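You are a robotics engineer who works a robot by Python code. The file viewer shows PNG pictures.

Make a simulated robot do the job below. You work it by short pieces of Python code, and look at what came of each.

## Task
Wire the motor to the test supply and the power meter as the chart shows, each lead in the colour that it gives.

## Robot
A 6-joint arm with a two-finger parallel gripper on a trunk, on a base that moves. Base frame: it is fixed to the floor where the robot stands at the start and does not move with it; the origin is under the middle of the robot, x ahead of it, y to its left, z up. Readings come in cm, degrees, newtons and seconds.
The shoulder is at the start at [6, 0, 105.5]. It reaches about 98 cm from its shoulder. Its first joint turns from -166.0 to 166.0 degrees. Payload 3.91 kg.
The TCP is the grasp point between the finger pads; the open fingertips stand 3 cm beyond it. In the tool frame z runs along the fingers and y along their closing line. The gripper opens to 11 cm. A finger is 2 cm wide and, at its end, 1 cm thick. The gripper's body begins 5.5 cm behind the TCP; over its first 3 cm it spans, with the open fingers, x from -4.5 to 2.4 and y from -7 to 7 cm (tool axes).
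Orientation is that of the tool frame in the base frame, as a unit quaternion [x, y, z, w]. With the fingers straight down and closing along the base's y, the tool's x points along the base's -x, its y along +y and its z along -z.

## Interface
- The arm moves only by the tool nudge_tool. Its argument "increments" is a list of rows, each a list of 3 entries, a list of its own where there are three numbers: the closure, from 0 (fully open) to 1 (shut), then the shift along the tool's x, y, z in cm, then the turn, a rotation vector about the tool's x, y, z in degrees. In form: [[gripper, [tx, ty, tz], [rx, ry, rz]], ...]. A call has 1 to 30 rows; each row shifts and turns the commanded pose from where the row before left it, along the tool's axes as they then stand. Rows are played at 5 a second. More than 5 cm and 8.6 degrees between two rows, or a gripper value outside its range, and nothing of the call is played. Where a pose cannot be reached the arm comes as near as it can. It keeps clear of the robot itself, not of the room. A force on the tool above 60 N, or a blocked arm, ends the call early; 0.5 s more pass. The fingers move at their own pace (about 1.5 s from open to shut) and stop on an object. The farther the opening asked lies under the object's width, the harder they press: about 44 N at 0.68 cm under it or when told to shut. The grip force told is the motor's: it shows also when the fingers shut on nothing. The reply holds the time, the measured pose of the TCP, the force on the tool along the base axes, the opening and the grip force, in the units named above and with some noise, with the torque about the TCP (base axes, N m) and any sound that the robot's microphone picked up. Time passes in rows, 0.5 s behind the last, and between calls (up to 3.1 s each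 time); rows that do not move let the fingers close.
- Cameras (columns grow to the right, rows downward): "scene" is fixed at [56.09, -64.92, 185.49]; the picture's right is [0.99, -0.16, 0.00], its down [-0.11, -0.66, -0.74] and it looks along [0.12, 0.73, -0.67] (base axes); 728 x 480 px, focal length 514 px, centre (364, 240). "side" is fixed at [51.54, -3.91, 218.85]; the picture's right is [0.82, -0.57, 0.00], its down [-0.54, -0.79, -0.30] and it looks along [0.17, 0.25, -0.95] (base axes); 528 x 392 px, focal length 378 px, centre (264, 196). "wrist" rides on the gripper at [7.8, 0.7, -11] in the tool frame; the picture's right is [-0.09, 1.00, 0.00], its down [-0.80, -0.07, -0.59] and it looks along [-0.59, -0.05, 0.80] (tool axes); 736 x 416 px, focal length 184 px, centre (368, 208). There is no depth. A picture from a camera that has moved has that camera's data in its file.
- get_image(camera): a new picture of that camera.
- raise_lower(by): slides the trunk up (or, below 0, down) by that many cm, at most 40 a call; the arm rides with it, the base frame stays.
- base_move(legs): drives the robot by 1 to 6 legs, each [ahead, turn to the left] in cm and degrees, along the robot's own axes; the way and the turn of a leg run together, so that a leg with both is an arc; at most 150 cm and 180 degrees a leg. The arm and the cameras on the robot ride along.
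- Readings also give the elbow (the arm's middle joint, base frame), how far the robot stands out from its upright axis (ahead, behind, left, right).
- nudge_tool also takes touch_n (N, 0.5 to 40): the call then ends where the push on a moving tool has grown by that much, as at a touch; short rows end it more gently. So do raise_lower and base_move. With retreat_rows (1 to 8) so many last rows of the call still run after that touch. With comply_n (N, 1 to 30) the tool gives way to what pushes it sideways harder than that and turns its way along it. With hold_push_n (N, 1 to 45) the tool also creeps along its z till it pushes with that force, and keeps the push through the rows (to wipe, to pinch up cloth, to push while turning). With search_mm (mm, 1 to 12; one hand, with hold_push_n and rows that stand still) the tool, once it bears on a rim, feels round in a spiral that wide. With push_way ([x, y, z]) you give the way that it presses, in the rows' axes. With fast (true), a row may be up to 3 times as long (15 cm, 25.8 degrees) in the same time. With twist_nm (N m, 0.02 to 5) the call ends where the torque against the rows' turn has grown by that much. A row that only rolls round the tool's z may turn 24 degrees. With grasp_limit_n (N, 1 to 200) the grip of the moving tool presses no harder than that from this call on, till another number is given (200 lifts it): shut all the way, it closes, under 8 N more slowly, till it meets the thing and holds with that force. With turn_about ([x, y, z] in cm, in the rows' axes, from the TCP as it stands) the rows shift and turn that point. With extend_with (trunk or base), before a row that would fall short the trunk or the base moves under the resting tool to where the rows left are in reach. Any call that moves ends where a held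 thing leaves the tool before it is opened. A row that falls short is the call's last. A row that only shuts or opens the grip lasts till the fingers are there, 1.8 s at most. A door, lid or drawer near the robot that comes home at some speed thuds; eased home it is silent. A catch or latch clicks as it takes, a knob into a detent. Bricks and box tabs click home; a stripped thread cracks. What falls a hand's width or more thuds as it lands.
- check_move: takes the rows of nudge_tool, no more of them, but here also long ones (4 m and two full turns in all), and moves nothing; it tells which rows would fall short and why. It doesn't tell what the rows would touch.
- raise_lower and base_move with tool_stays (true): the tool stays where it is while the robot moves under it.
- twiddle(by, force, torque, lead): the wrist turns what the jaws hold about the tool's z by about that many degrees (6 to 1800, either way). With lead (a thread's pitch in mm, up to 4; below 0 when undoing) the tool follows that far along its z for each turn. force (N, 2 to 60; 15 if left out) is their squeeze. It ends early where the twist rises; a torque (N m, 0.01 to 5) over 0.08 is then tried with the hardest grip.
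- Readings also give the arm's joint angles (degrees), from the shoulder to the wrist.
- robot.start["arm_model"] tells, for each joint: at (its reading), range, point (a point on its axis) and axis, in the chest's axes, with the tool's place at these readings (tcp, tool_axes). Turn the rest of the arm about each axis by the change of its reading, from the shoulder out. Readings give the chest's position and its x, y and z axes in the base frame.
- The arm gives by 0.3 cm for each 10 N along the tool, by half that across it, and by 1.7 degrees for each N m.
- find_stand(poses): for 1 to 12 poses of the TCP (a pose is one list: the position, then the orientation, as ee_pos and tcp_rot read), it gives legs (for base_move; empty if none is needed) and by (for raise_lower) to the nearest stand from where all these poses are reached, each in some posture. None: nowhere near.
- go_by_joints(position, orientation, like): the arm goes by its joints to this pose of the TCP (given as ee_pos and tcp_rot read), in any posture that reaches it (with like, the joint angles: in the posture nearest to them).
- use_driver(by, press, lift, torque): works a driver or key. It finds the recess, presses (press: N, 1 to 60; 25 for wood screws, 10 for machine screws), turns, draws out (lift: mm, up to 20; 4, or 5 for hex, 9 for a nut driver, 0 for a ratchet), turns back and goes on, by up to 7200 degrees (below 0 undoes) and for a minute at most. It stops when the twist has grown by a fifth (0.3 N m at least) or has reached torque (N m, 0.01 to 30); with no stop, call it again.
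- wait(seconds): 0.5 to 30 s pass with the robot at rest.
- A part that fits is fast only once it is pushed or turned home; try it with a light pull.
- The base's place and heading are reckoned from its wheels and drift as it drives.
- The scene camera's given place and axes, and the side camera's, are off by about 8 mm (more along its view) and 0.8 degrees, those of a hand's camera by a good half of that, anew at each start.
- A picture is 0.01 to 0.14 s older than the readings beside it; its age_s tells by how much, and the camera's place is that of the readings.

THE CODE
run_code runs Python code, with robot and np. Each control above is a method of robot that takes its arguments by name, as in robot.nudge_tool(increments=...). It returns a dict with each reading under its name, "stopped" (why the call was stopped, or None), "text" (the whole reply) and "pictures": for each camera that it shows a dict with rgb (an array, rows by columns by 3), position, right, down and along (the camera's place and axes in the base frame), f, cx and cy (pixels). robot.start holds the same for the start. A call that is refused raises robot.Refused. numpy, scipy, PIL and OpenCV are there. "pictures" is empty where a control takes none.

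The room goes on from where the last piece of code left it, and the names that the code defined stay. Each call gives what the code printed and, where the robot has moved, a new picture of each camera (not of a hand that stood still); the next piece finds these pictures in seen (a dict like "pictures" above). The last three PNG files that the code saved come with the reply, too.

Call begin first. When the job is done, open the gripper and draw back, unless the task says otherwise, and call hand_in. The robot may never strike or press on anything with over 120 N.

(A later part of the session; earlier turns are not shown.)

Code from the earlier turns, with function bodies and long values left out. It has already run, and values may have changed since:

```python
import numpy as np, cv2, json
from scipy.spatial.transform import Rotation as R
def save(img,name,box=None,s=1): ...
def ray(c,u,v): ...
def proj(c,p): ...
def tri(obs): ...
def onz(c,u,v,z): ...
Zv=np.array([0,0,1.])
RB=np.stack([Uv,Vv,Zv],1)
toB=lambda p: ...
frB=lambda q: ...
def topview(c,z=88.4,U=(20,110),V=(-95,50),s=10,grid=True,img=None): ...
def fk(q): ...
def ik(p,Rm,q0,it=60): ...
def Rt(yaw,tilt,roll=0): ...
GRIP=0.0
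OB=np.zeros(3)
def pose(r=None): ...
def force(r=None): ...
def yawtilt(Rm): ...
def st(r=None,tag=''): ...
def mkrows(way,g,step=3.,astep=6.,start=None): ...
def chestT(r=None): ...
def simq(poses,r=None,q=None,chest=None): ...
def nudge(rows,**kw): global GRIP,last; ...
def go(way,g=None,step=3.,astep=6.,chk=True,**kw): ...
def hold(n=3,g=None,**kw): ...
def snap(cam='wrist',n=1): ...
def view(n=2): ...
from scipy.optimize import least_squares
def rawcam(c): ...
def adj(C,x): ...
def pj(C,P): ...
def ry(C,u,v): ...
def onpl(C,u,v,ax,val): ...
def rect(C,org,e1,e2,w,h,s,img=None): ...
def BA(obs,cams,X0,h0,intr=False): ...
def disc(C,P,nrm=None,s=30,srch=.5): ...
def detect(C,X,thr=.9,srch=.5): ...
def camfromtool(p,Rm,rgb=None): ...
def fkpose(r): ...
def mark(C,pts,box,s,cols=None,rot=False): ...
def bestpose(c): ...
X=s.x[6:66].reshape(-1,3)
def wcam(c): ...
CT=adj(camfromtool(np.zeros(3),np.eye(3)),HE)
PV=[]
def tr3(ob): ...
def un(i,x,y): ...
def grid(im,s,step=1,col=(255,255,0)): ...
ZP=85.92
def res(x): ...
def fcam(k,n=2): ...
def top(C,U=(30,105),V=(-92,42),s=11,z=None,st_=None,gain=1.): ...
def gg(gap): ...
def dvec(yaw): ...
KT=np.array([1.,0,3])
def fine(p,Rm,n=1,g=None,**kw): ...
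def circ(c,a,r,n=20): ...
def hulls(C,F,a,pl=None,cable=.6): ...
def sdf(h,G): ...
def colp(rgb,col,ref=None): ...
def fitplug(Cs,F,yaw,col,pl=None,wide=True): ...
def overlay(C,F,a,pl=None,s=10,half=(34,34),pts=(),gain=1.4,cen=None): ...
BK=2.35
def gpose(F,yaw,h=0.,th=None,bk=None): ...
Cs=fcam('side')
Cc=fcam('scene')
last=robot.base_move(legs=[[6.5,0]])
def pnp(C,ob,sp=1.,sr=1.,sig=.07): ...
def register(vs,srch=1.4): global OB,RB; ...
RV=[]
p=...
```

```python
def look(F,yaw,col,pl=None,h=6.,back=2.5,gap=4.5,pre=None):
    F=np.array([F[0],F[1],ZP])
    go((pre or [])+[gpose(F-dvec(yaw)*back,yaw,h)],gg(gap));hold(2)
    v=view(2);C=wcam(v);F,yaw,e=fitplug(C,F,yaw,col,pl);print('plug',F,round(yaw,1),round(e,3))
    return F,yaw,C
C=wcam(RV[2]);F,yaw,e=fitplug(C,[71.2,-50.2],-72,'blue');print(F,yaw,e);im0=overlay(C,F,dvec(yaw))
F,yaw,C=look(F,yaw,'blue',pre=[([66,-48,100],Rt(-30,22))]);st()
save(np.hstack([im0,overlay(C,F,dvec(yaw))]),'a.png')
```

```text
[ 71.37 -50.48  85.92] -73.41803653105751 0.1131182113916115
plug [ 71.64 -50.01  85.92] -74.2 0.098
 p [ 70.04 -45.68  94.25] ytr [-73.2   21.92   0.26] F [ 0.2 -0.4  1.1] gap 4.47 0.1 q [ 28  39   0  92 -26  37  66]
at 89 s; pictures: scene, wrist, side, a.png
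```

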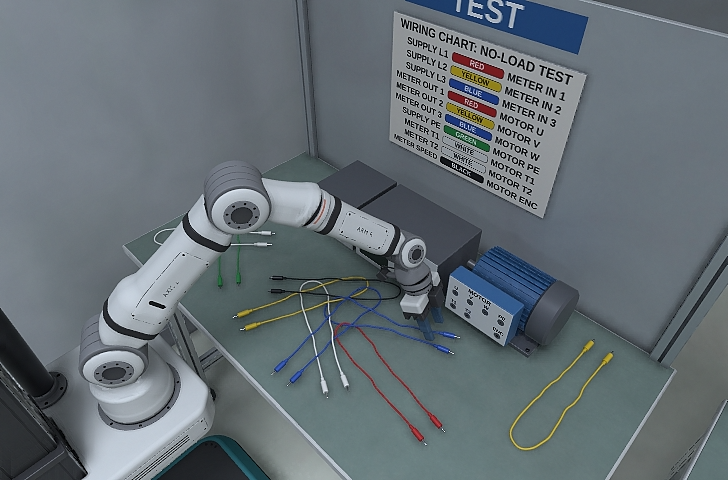

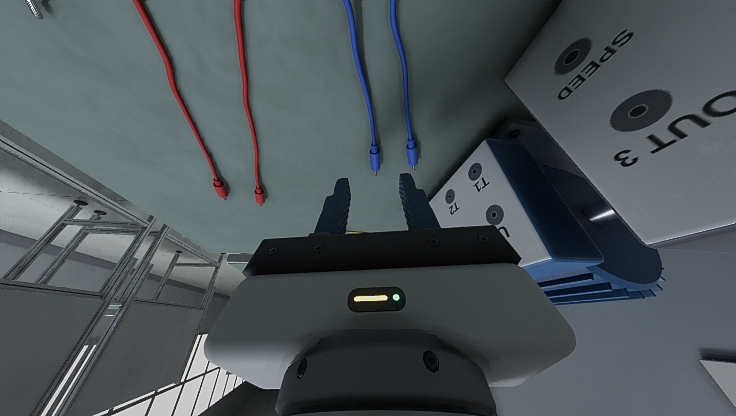

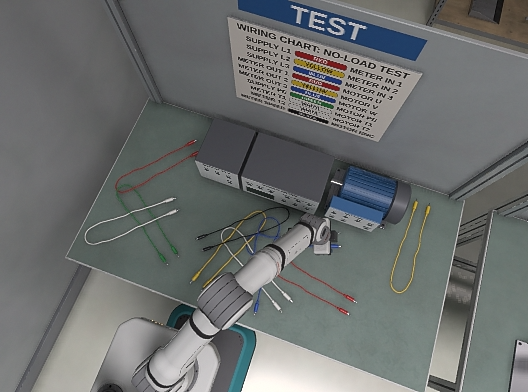

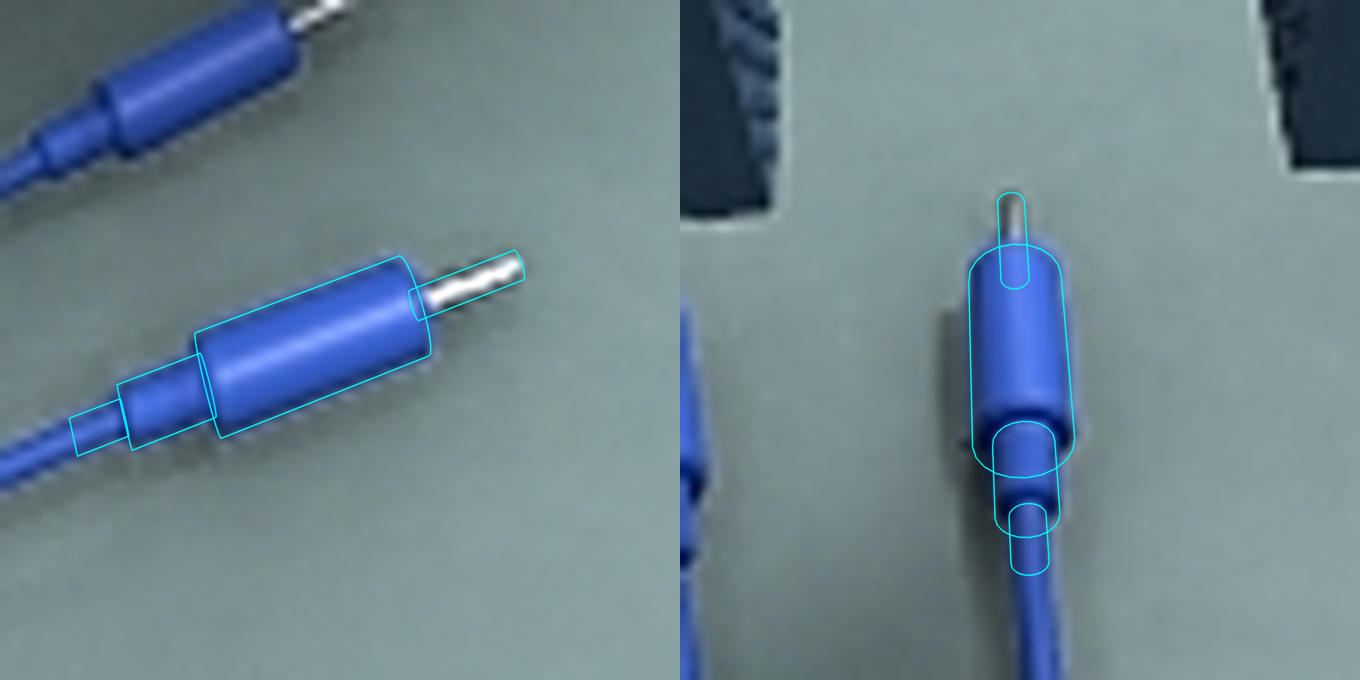

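```python
C1=wcam(RV[2]);C2=C
for z in (85.9,85.7,85.6,85.5,85.4):
    ZP=z;a=fitplug(C1,F,yaw,'blue');b_=fitplug(C2,F,yaw,'blue');print(z,a[0]-b_[0],a[1]-b_[1],b_[0])
ZP=85.6
F,yaw,e=fitplug(C2,F,yaw,'blue');print(F,yaw)
def grab(F,yaw,gap=2.6,th=None,bk=None,up=.06):
    go([gpose(F,yaw,3,th,bk)],gg(gap));hold(2)
    go([gpose(F,yaw,1.3,th,bk)],step=1);hold(1)
    r=go([gpose(F,yaw,-.6,th,bk)],step=.15,touch_n=2.5);hold(1)
    p,Rm=pose();K=p+Rm@KT;print('touch' if r['stopped'] else 'NO touch','corner',K,'along',(K-F)@dvec(yaw),'side',(K-F)@dvec(yaw+90),'F',force())
    return K
def shut():
    hold(1,1.);hold(3,1.);st()
K=grab(F,yaw)
v=view(2);C=wcam(v);F2,yaw2,e=fitplug(C,F,yaw,'blue',wide=False);print(F2,yaw2,e);im0=overlay(C,F2,dvec(yaw2))
save(im0,'a.png')
```

```text
85.9 [-0.26 -0.45  0.  ] 0.7579000377147054 [ 71.64 -50.03  85.9 ]
85.7 [-0.18 -0.28  0.  ] 0.7459084991410094 [ 71.7 -50.2  85.7]
85.6 [-0.14 -0.2   0.  ] 0.7194844153699336 [ 71.72 -50.29  85.6 ]
85.5 [-0.1 -0.1  0. ] 0.7257081181921308 [ 71.75 -50.38  85.5 ]
85.4 [-0.06  0.01  0.  ] 0.751874798392322 [ 71.78 -50.48  85.4 ]
[ 71.72 -50.29  85.6 ] -74.17932043143352
touch corner [ 71.11 -47.92  84.87] along -2.445498160998389 side 0.05630357911143958 F [-0.33 -0.62  0.8 ]
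[ 71.66 -50.1   85.6 ] -74.03132885748389 0.11613300816406023
at 95 s; pictures: scene, wrist, side, a.png
```

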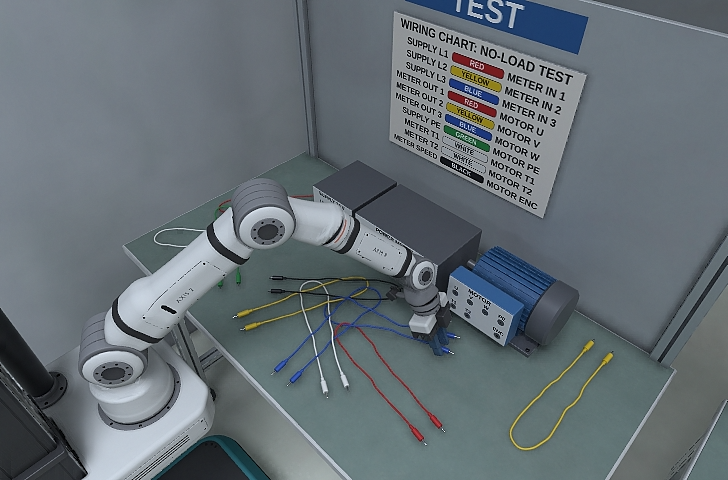

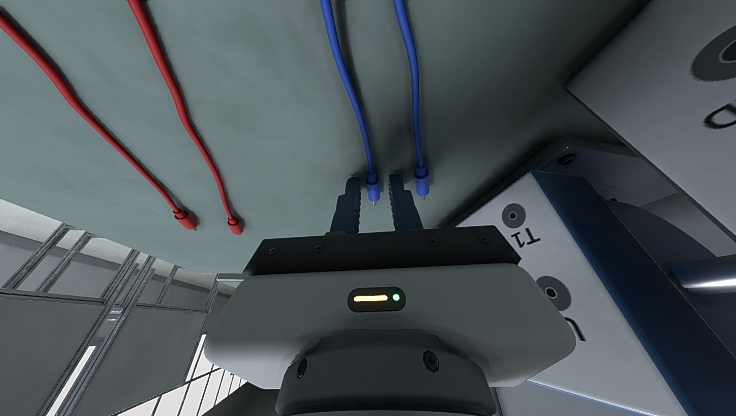

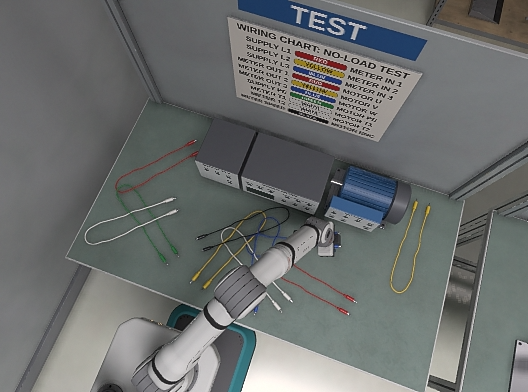

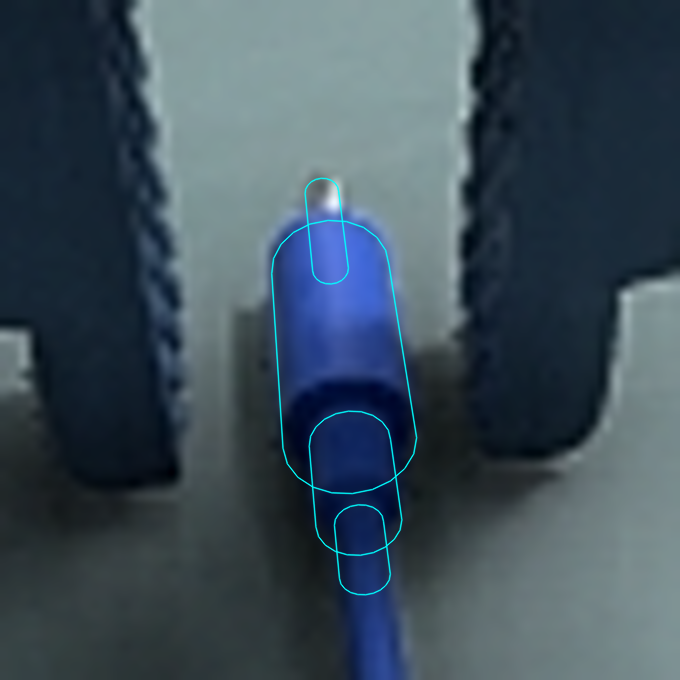

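```python
def tcam(c):
    C=dict(CT);C['rgb']=c['rgb'];return C
def inhand0():
    p,Rm=pose();y,t,_=yawtilt(Rm);a=Rm.T@dvec(y);a[1]=0;up=Rm.T@Zv;up[1]=0
    return KT+up*.575+a*BK,a/np.linalg.norm(a)
def crop(c,s=12,gain=1.6,box=(352,168,396,220)):
    im=np.clip(c['rgb'][box[1]:box[3],box[0]:box[2]]*gain,0,255).astype(np.uint8);return np.rot90(cv2.resize(im,None,fx=s,fy=s,interpolation=cv2.INTER_CUBIC),2).copy()
HF,Ha=inhand0()
shut();c0=snap(n=3)
p,Rm=pose();go([(p+[0,0,4],None)],step=1);hold(3);st();c1=snap(n=3)
go([(p+[-3,-6,5],Rt(-85,22))],step=1.5);hold(3);st();c2=snap(n=3)
cen=HF-Ha*1.2
save(np.hstack([overlay(tcam(c),HF,Ha,half=(18,26),s=13,cen=cen) for c in (c0,c1,c2)]),'a.png')
save(top(fcam('side'),(34,84),(-80,10),16),'b.png')
```

```text
p [ 71.09 -47.71  88.03] ytr [-74.4   22.03  -0.21] F [-0.56  0.41  1.2 ] gap 1.03 43.5 q [ 29  46   0  88 -30  34  70]  
 p [ 71.12 -47.65  92.11] ytr [-74.29  22.03  -0.23] F [-0.3  0.1 -0.7] gap 1.03 44.3 q [ 29  43   0  88 -27  37  66]  
 p [ 68.28 -53.71  93.01] ytr [-84.92  22.1    0.11] F [-0.9   0.29 -0.1 ] gap 1.03 44.0 q [ 34  44   0  83 -26  42  70]
at 100 s; pictures: scene, wrist, side, a.png, b.png
```

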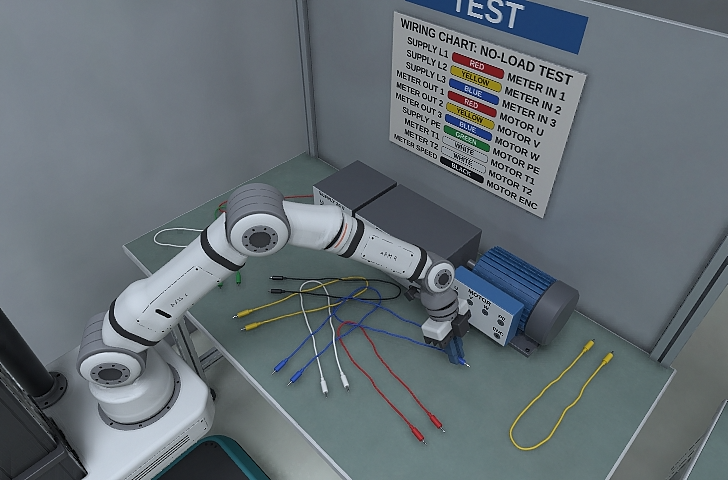

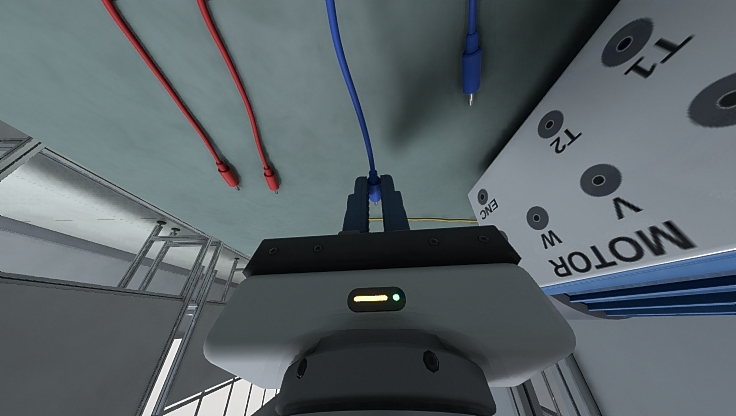

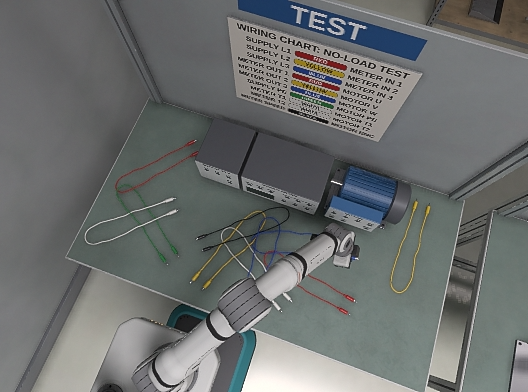

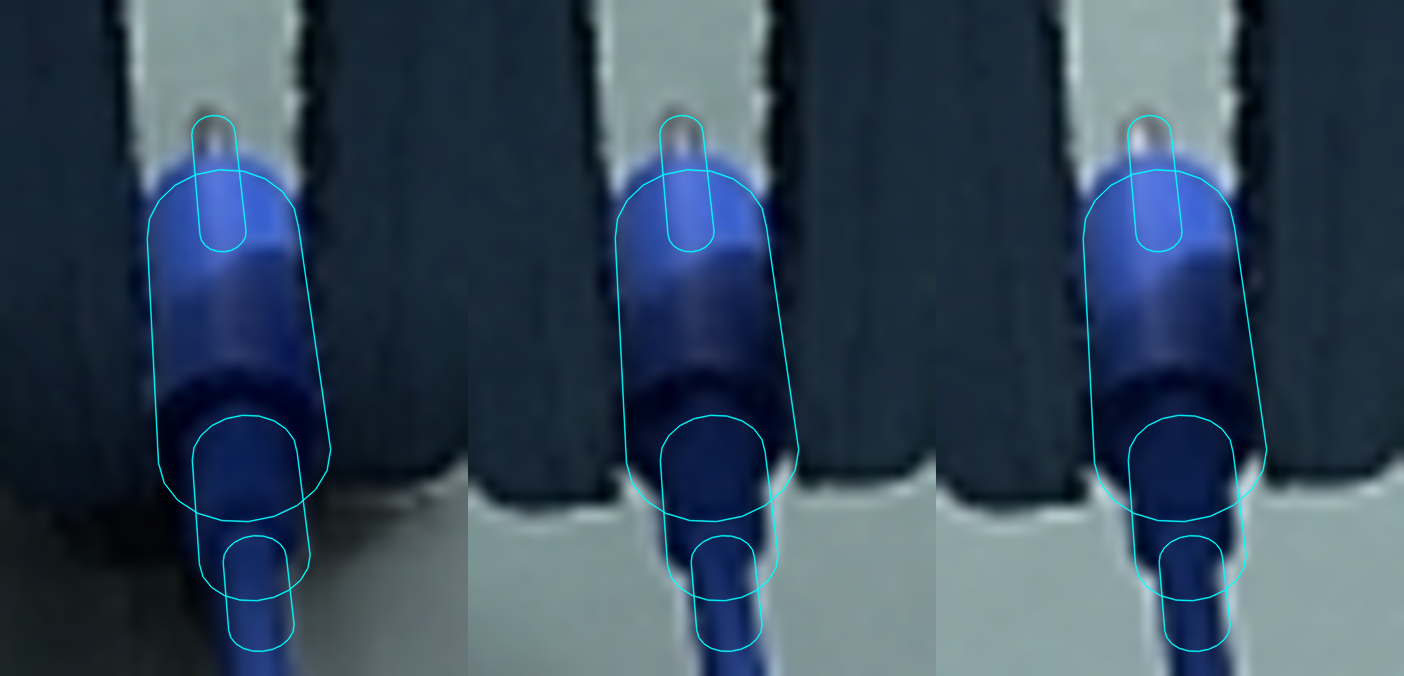

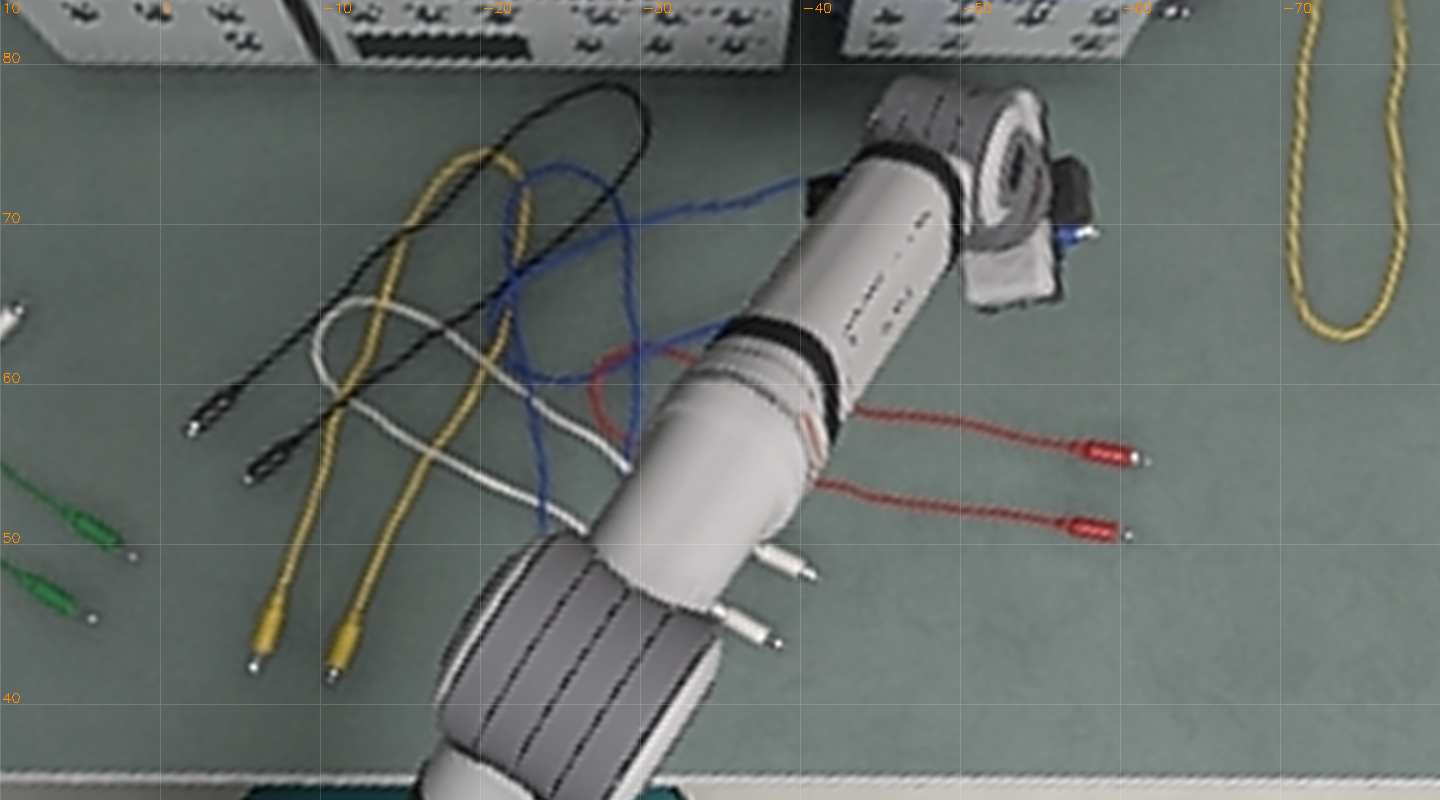

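```python
ZP=85.5;ZT=84.95
def lay(F,yaw,pre=(),th=None,lift=6,gap=2.6):
    F=np.array([F[0],F[1],ZP])
    go(list(pre)+[gpose(F,yaw,2.5,th)],step=1.5,astep=5);hold(1)
    go([gpose(F,yaw,.25,th)],step=.5,touch_n=4);st(tag='laid')
    hold(2,gg(gap));hold(1);p,Rm=pose();go([(p+[0,0,lift],None)],step=1.5)
lay([60.5,-65],-95)
F,yaw,C=look([75,-47.5],-62,'blue',back=7,h=9,pre=[([64,-50,100],Rt(-70,22))]);st()
save(top(C,(60,82),(-60,-28),40,gain=1.3),'a.png')
```

```text
laid p [ 60.64 -62.38  88.55] ytr [-95.11  22.29   0.12] F [0.33 1.12 0.3 ] gap 1.03 44.0 q [ 44  48   0  83 -29  38  74]  
plug [ 80.54 -48.6   85.5 ] -49.2 0.416
 p [ 70.46 -39.16  97.16] ytr [-61.88  22.02  -0.09] F [ 0.02 -0.14 -0.3 ] gap 4.56 0.1 q [ 23  32   0  98 -25  35  59]
at 110 s; pictures: scene, wrist, side, a.png
```

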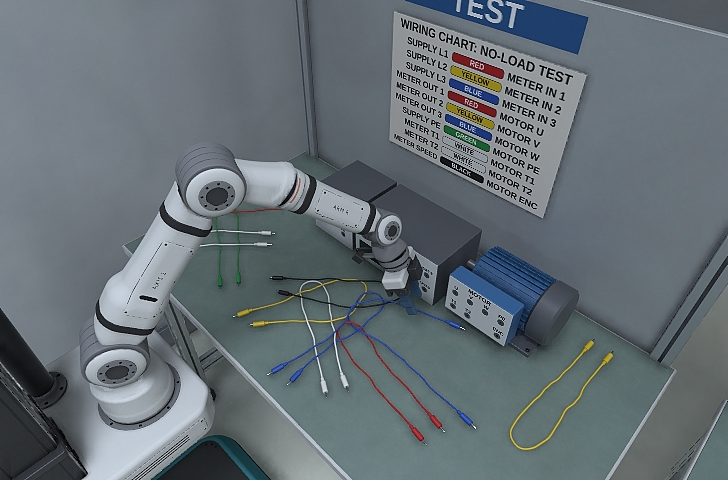

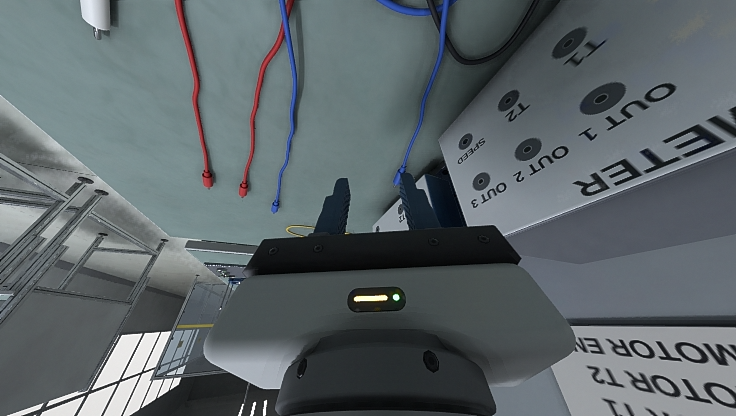

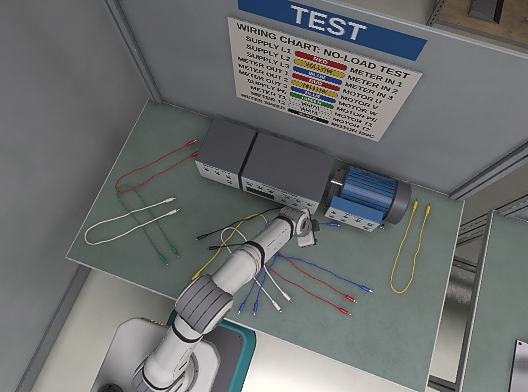

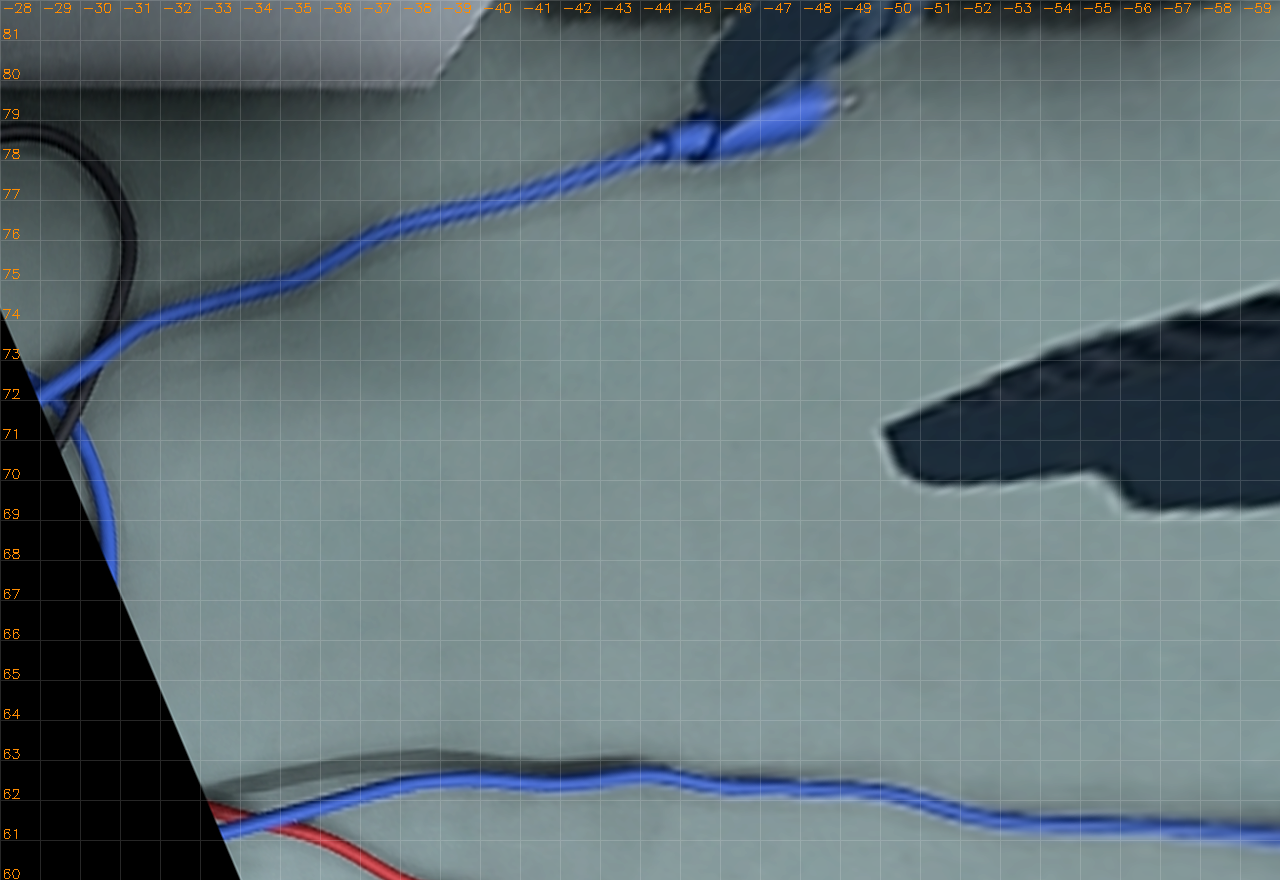

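```python
def kpose(K,yaw,th=22,roll=0):
    Rm=Rt(yaw,th,roll);return np.array(K,float)-Rm@KT,Rm
go([kpose([69,-37,94],-20,25),kpose([76.8,-35.5,90],0,28)],.98,step=1.5);hold(2);st()
go([kpose([76.8,-35.5,86.3],0,28)],step=.6,touch_n=4);hold(1)
r=go([kpose([76.8,-35.5,84.4],0,28)],step=.15,touch_n=2.5);hold(1);st();p,Rm=pose();K=p+Rm@KT;print(K)
c0=snap()
go([kpose([67,-39,K[2]+.08],0,28)],step=.5,touch_n=12);hold(2);st()
c1=snap()
p,Rm=pose();go([(p+[.8,0,0],None),(p+[1,0,7],None)],step=1.5);hold(2,gg(7))
v=view();C=wcam(v);save(top(C,(58,82),(-62,-26),35,gain=1.3),'a.png')
```

```text
p [ 76.63 -35.32  93.04] ytr [-0.22 27.85  0.31] F [-0.1  0.2 -0.4] gap 0.25 0.1 q [ 26  38   0  96  31  23 -50]  
 p [ 76.26 -35.49  88.03] ytr [-0.1  28.08  0.2 ] F [-0.36 -0.48  1.  ] gap 0.25 0.1 q [ 26  43   0  98  41  18 -62]  
[ 76.79 -35.48  84.91]
 p [ 69.36 -37.96  88.08] ytr [ 0.04 27.85 -0.13] F [-0.08  0.06  0.2 ] gap 0.25 0.1 q [ 31  38   0 108  55  16 -82]
at 128 s; pictures: scene, wrist, side, a.png
```

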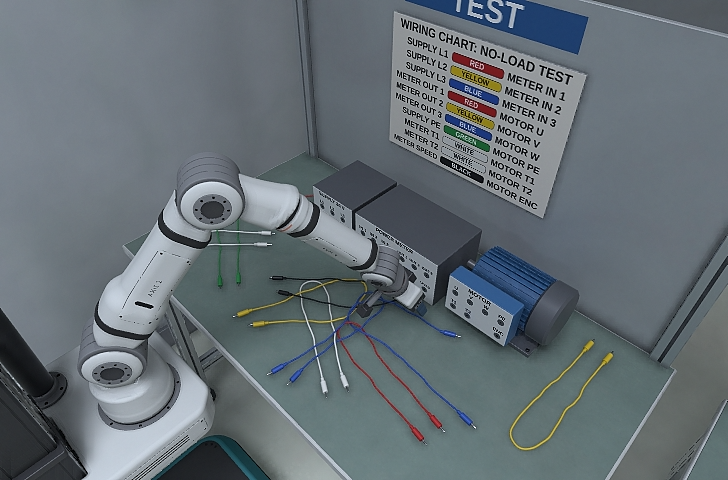

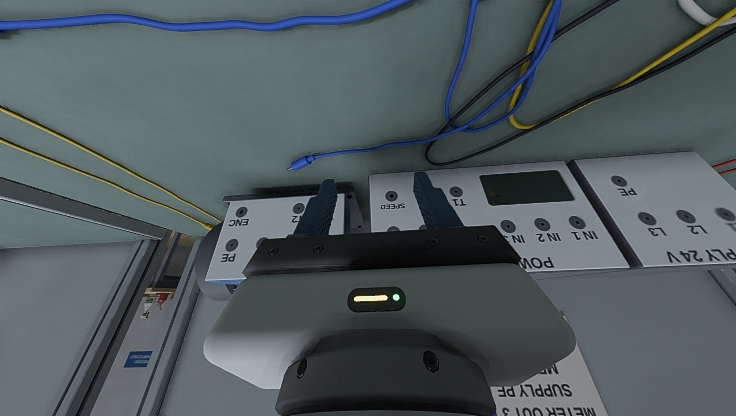

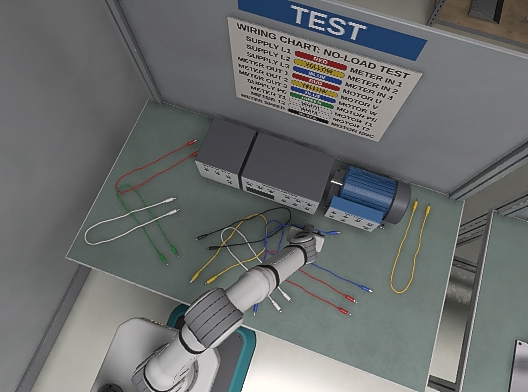

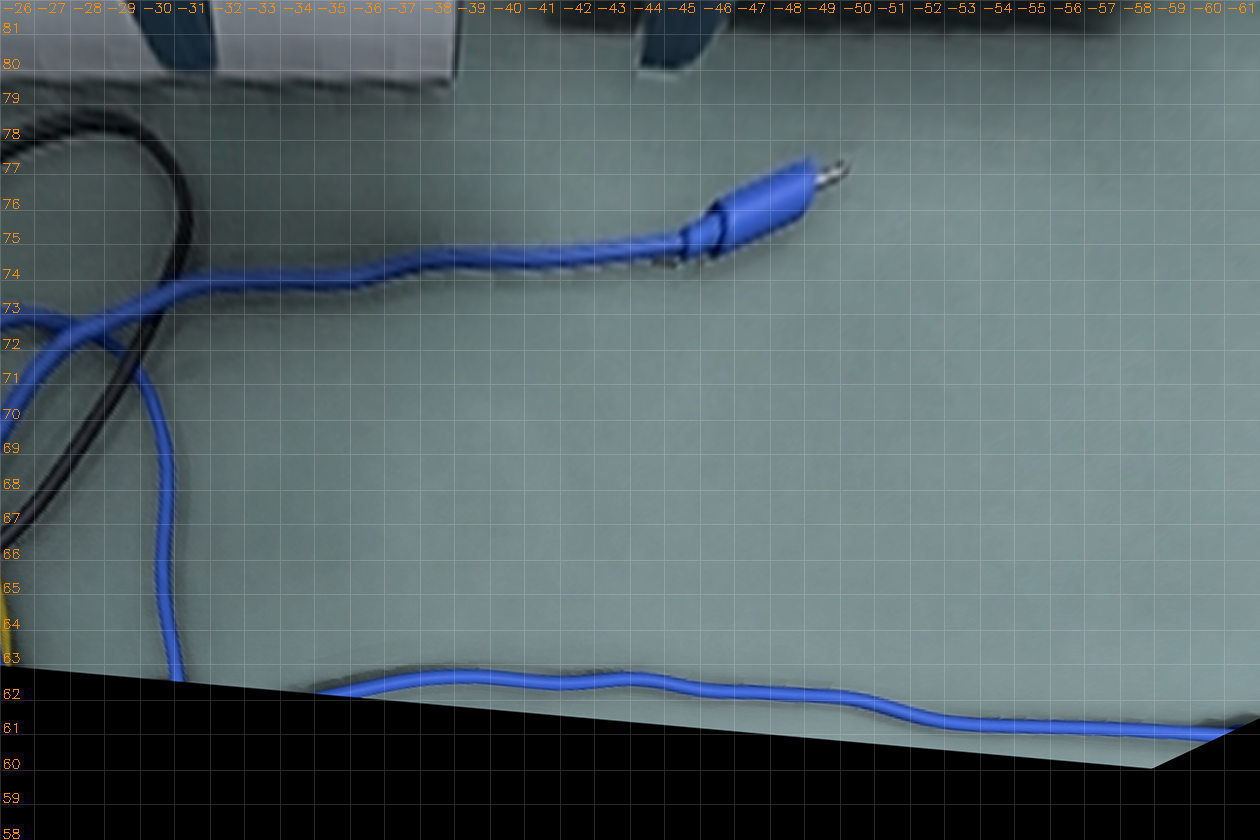

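```python
QUIET=False
def nudge(rows,**kw):
    global last,GRIP
    last=robot.nudge_tool(increments=rows,**kw);GRIP=rows[-1][0]
    known=('t:','ee_pos','tcp_rot','contact_force','moment','finger_gap','gripper_force','joint angles','elbow','joints allow','trunk travel','robot x','stands out','chest ')
    ex=[l for l in last['text'].split('\n') if l.strip() and not l.startswith(known) and 'mean' not in l[:40]]
    if ex:print('   >>',' | '.join(l[:230].replace('the force on the tool changed by as much as was asked; the commanded pose now lies on the row\'s line, as far along as the tool got','touch') for l in ex),'F',force())
    return last
save(np.vstack([np.rot90(c['rgb'],2)[170:330,218:518] for c in (c0,c1)]),'a.png',None,4)
print(hold(3)['text'])
```

```text
t: 131.3
ee_pos: [78.81, 10.9, 95.02]
tcp_rot: [-0.305, 0.921, 0.074, 0.229]
contact_force: [0.6, -0.5, -0.7]
mean force: [-0.05, 0.13, 0.29]
moment: [-0.03, -0.02, -0.01]
finger_gap: 7.03
gripper_force: 0.1
joint angles: [30.9, 31.6, 0.0, 105.1, 36.7, 22.8, -61.7]
elbow: [43.44, 2.2, 137.35]
joints allow a turn about the tool's z of: [230.0, -110.0]
trunk travel left (down, up): [-48.0, 13.0]
robot x, y, heading: [14.24, -4.3, 37.2]
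stands out: [62.8, 26.0, 26.3, 32.7]
chest position: [14.51, -4.26, 105.59]
chest axes: [[0.7953, 0.6063, -0.0001], [-0.6063, 0.7953, 0.0], [0.0001, 0.0001, 1.0]]
at 131 s; pictures: scene, wrist, side, a.png
```

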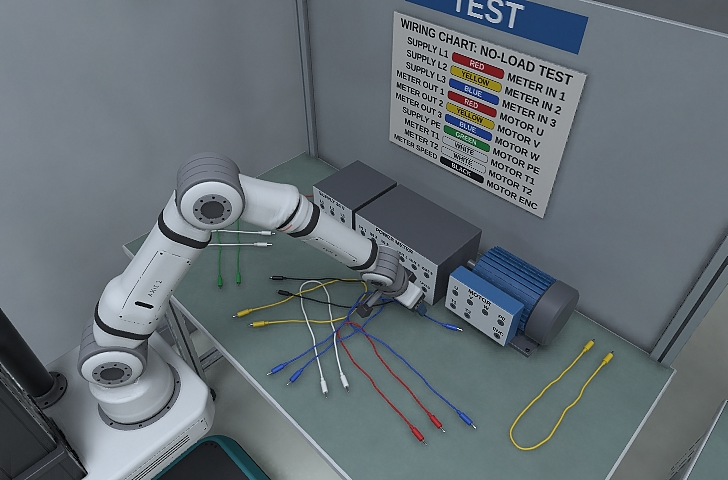

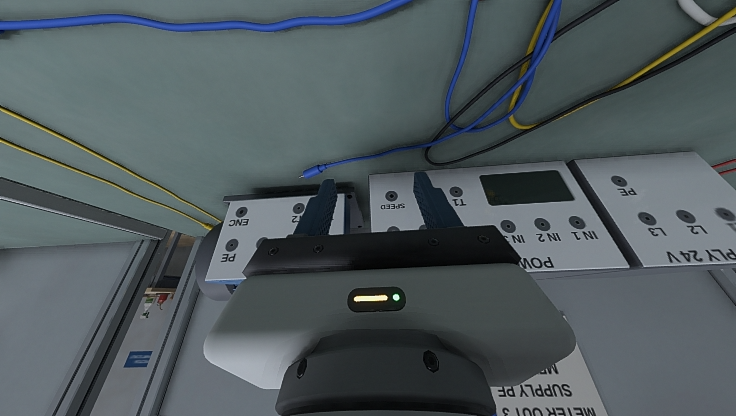

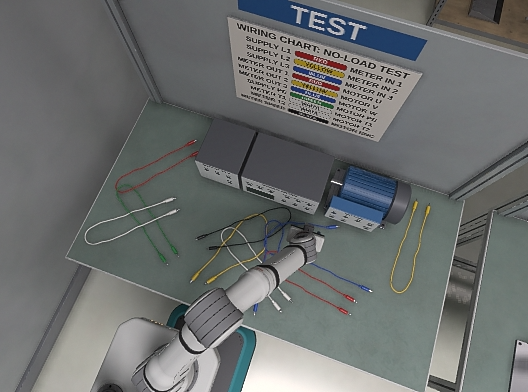

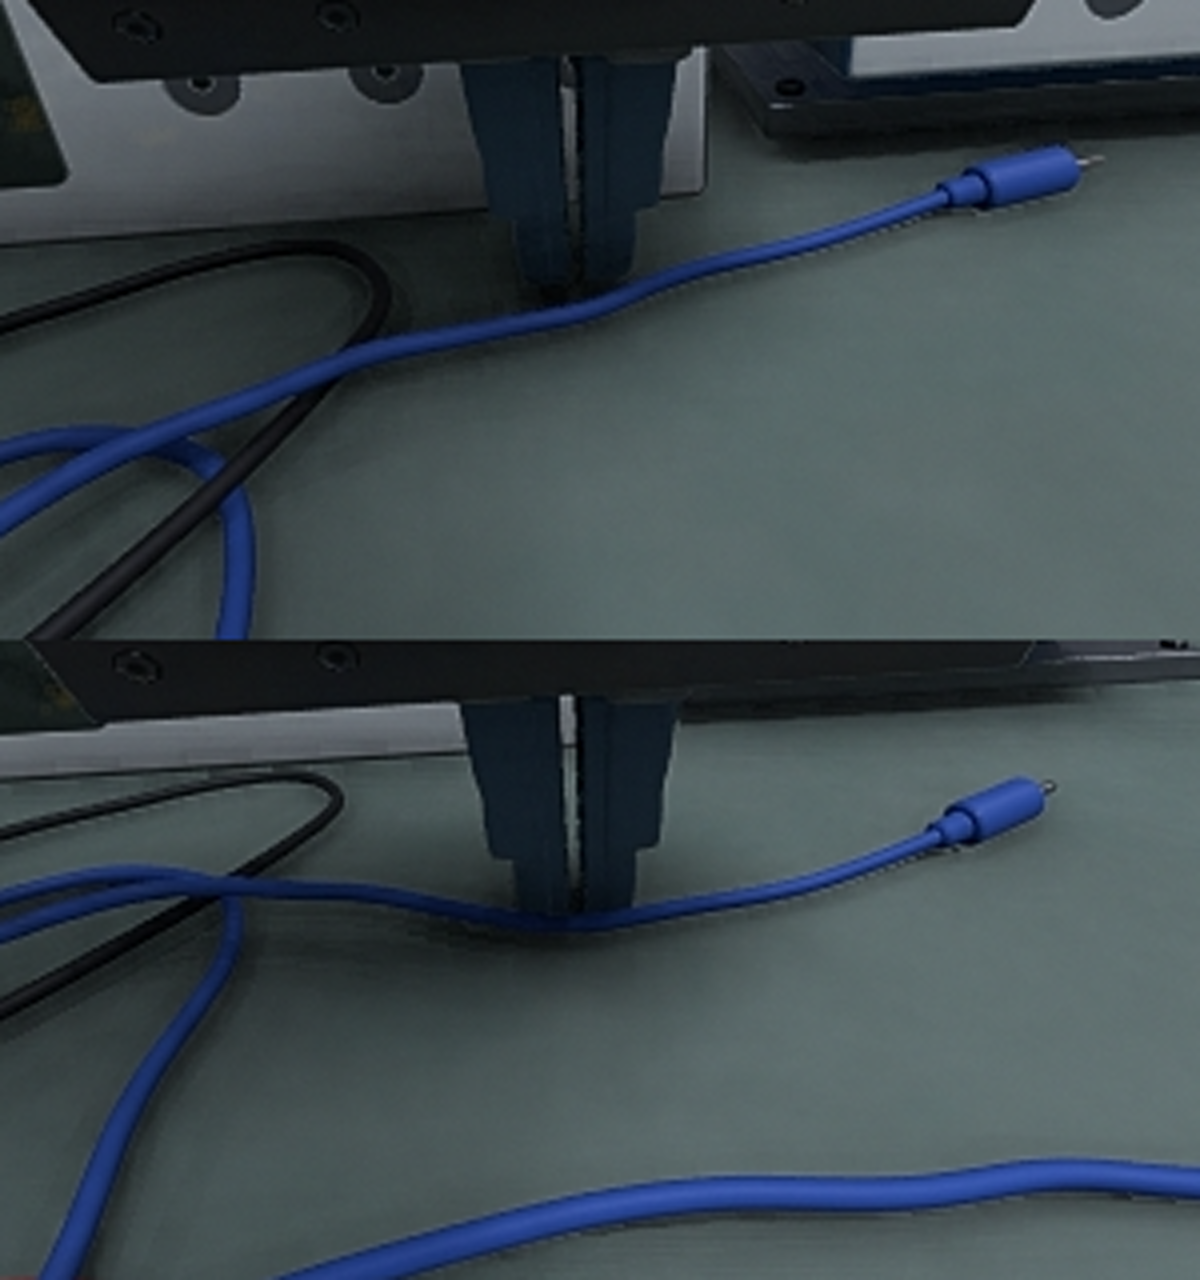

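```python
robot.wait(seconds=3)
go([([68,-37,99],Rt(-40,15)),([68.5,-36,96],Rt(-85,8))],0.);st()
v=view();C=wcam(v);save(top(C,(58,82),(-62,-26),35,gain=1.3,z=85.3),'a.png')
```

```text
p [ 68.57 -35.96  96.22] ytr [-84.87   8.32  -0.02] F [ 0.54 -0.27  0.5 ] gap 11.01 0.0 q [ 23  34   0  94 -10  48  70]
at 142 s; pictures: scene, wrist, side, a.png
```

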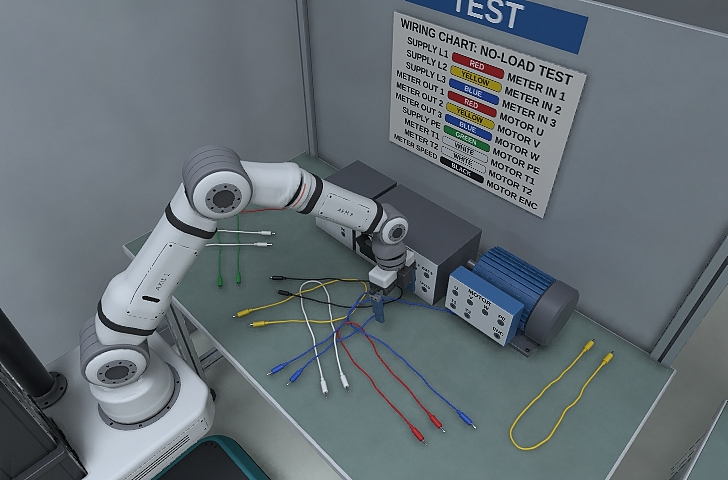

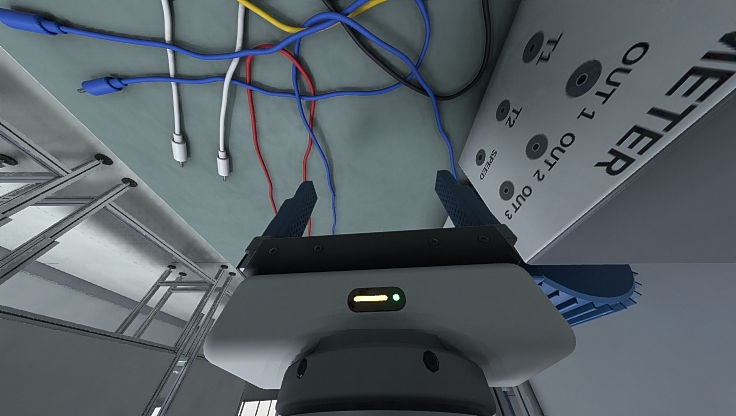

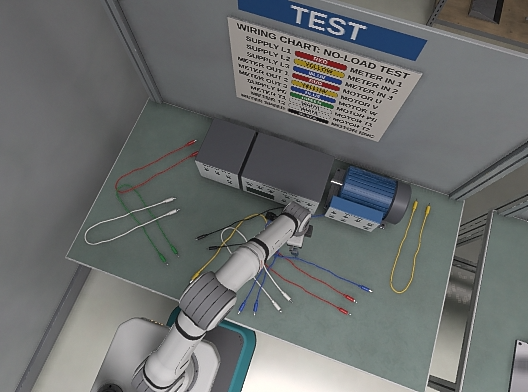

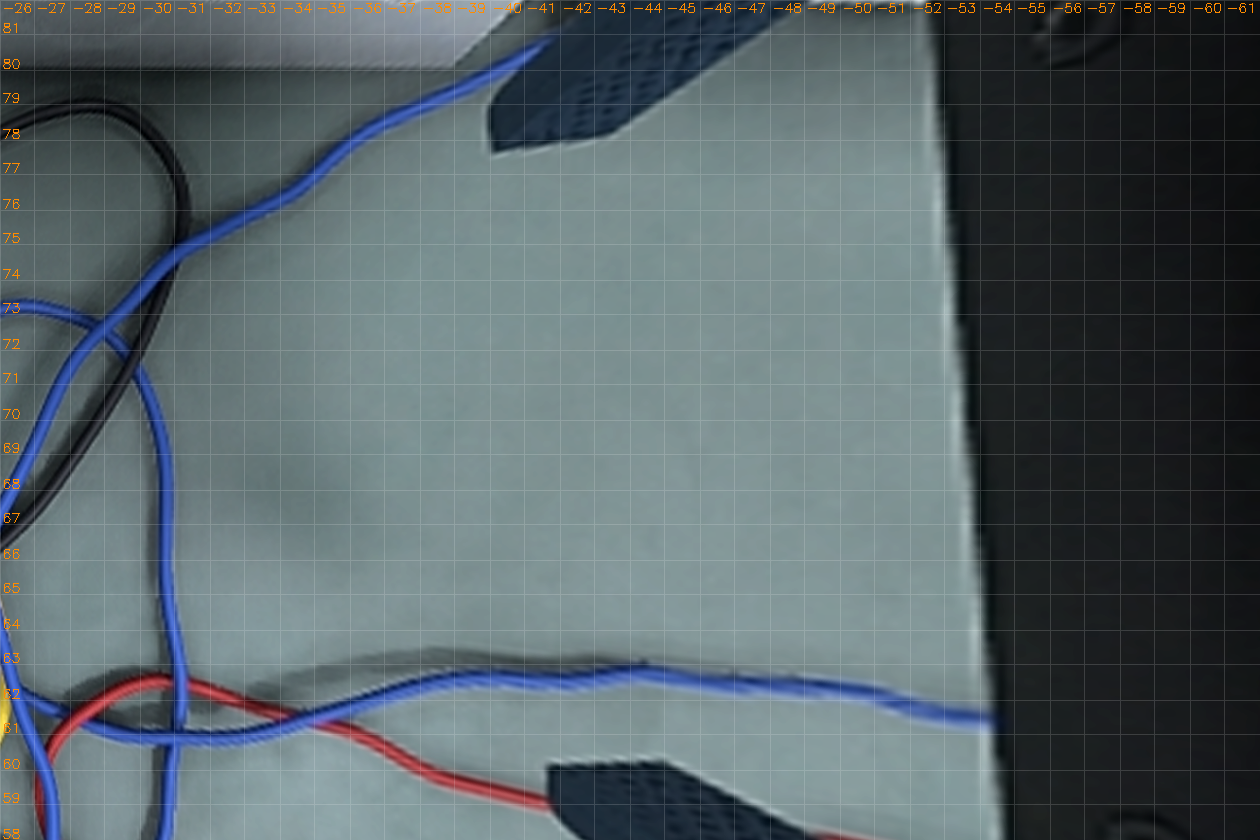

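```python
go([kpose([70,-35,93],-40,22),kpose([76.5,-34.85,89],-25,28)],gg(3.0),step=1.5);hold(2);st()
v=view();C=wcam(v);im0=top(C,(70,82),(-44,-26),40,gain=1.5,z=85.3)
p,Rm=pose();K=p+Rm@KT;print(K)
for y_ in(-1.5,1.5):
    print(p+Rm@[1,y_,3],p+Rm@[-1,y_,3])
save(im0,'a.png')
```

```text
p [ 76.   -34.58  92.16] ytr [-25.12  27.93   0.29] F [ 0.89 -0.65  0.  ] gap 3.04 0.0 q [ 21  37   0 100 -10  15  14]  
[ 76.46 -34.79  89.05]
[ 75.82 -36.14  89.04] [ 77.42 -36.9   89.98]
[ 77.1  -33.43  89.05] [ 78.7  -34.19  89.99]
at 146 s; pictures: scene, wrist, side, a.png
```

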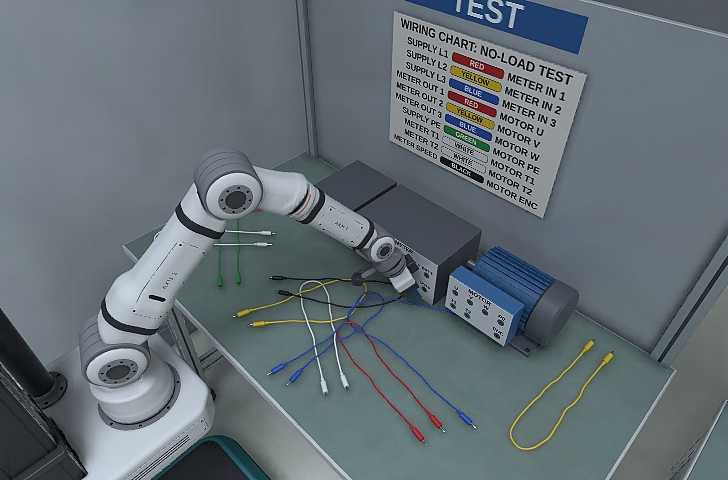

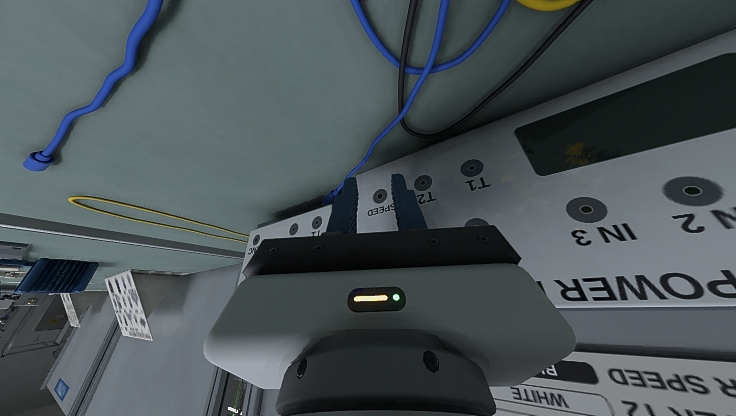

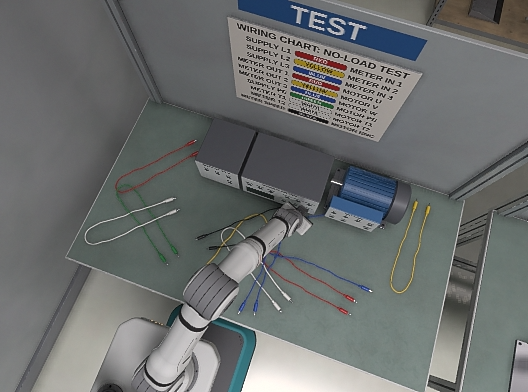

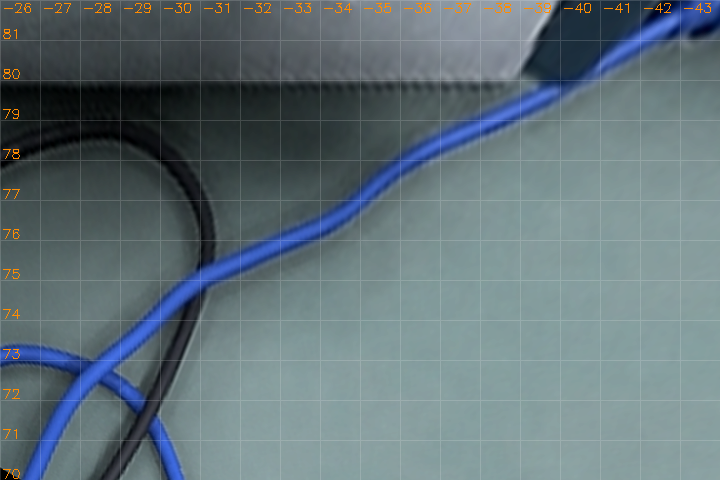

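```python
go([kpose([76.5,-34.85,86.3],-25,28)],step=.6,touch_n=4);hold(1)
go([kpose([76.5,-34.85,84.4],-25,28)],step=.15,touch_n=2.5);hold(1);p,Rm=pose();K=p+Rm@KT;print(K)
z=K[2]+.15
go([kpose([76.3,-34.85,z],-25,28),kpose([73.5,-35.2,z],-35,25)],step=.5,astep=2,touch_n=10);hold(1);st()
go([kpose([69.5,-36,z],-70,10)],step=.5,astep=3,touch_n=10);hold(1);st()
c0=snap();p,Rm=pose();print(p+Rm@KT)
save(np.rot90(c0['rgb'],2)[150:370,188:548].copy(),'a.png',None,3)
```

```text
>> stopped in row 11: touch F [-0.34 -0.12  1.3 ]
[ 76.61 -35.01  84.86]
 p [ 73.06 -34.98  88.16] ytr [-34.56  25.29  -0.04] F [-0.44 -0.42 -0.6 ] gap 3.04 0.1 q [ 21  39   0 104 -28  14  41]  
 p [ 69.64 -36.37  88.22] ytr [-70.29  10.15  -0.26] F [ 0.48 -0.36  0.1 ] gap 3.04 0.0 q [ 23  41   0  96 -13  37  59]  
[ 69.48 -35.94  85.09]
at 156 s; pictures: scene, wrist, side, a.png
```

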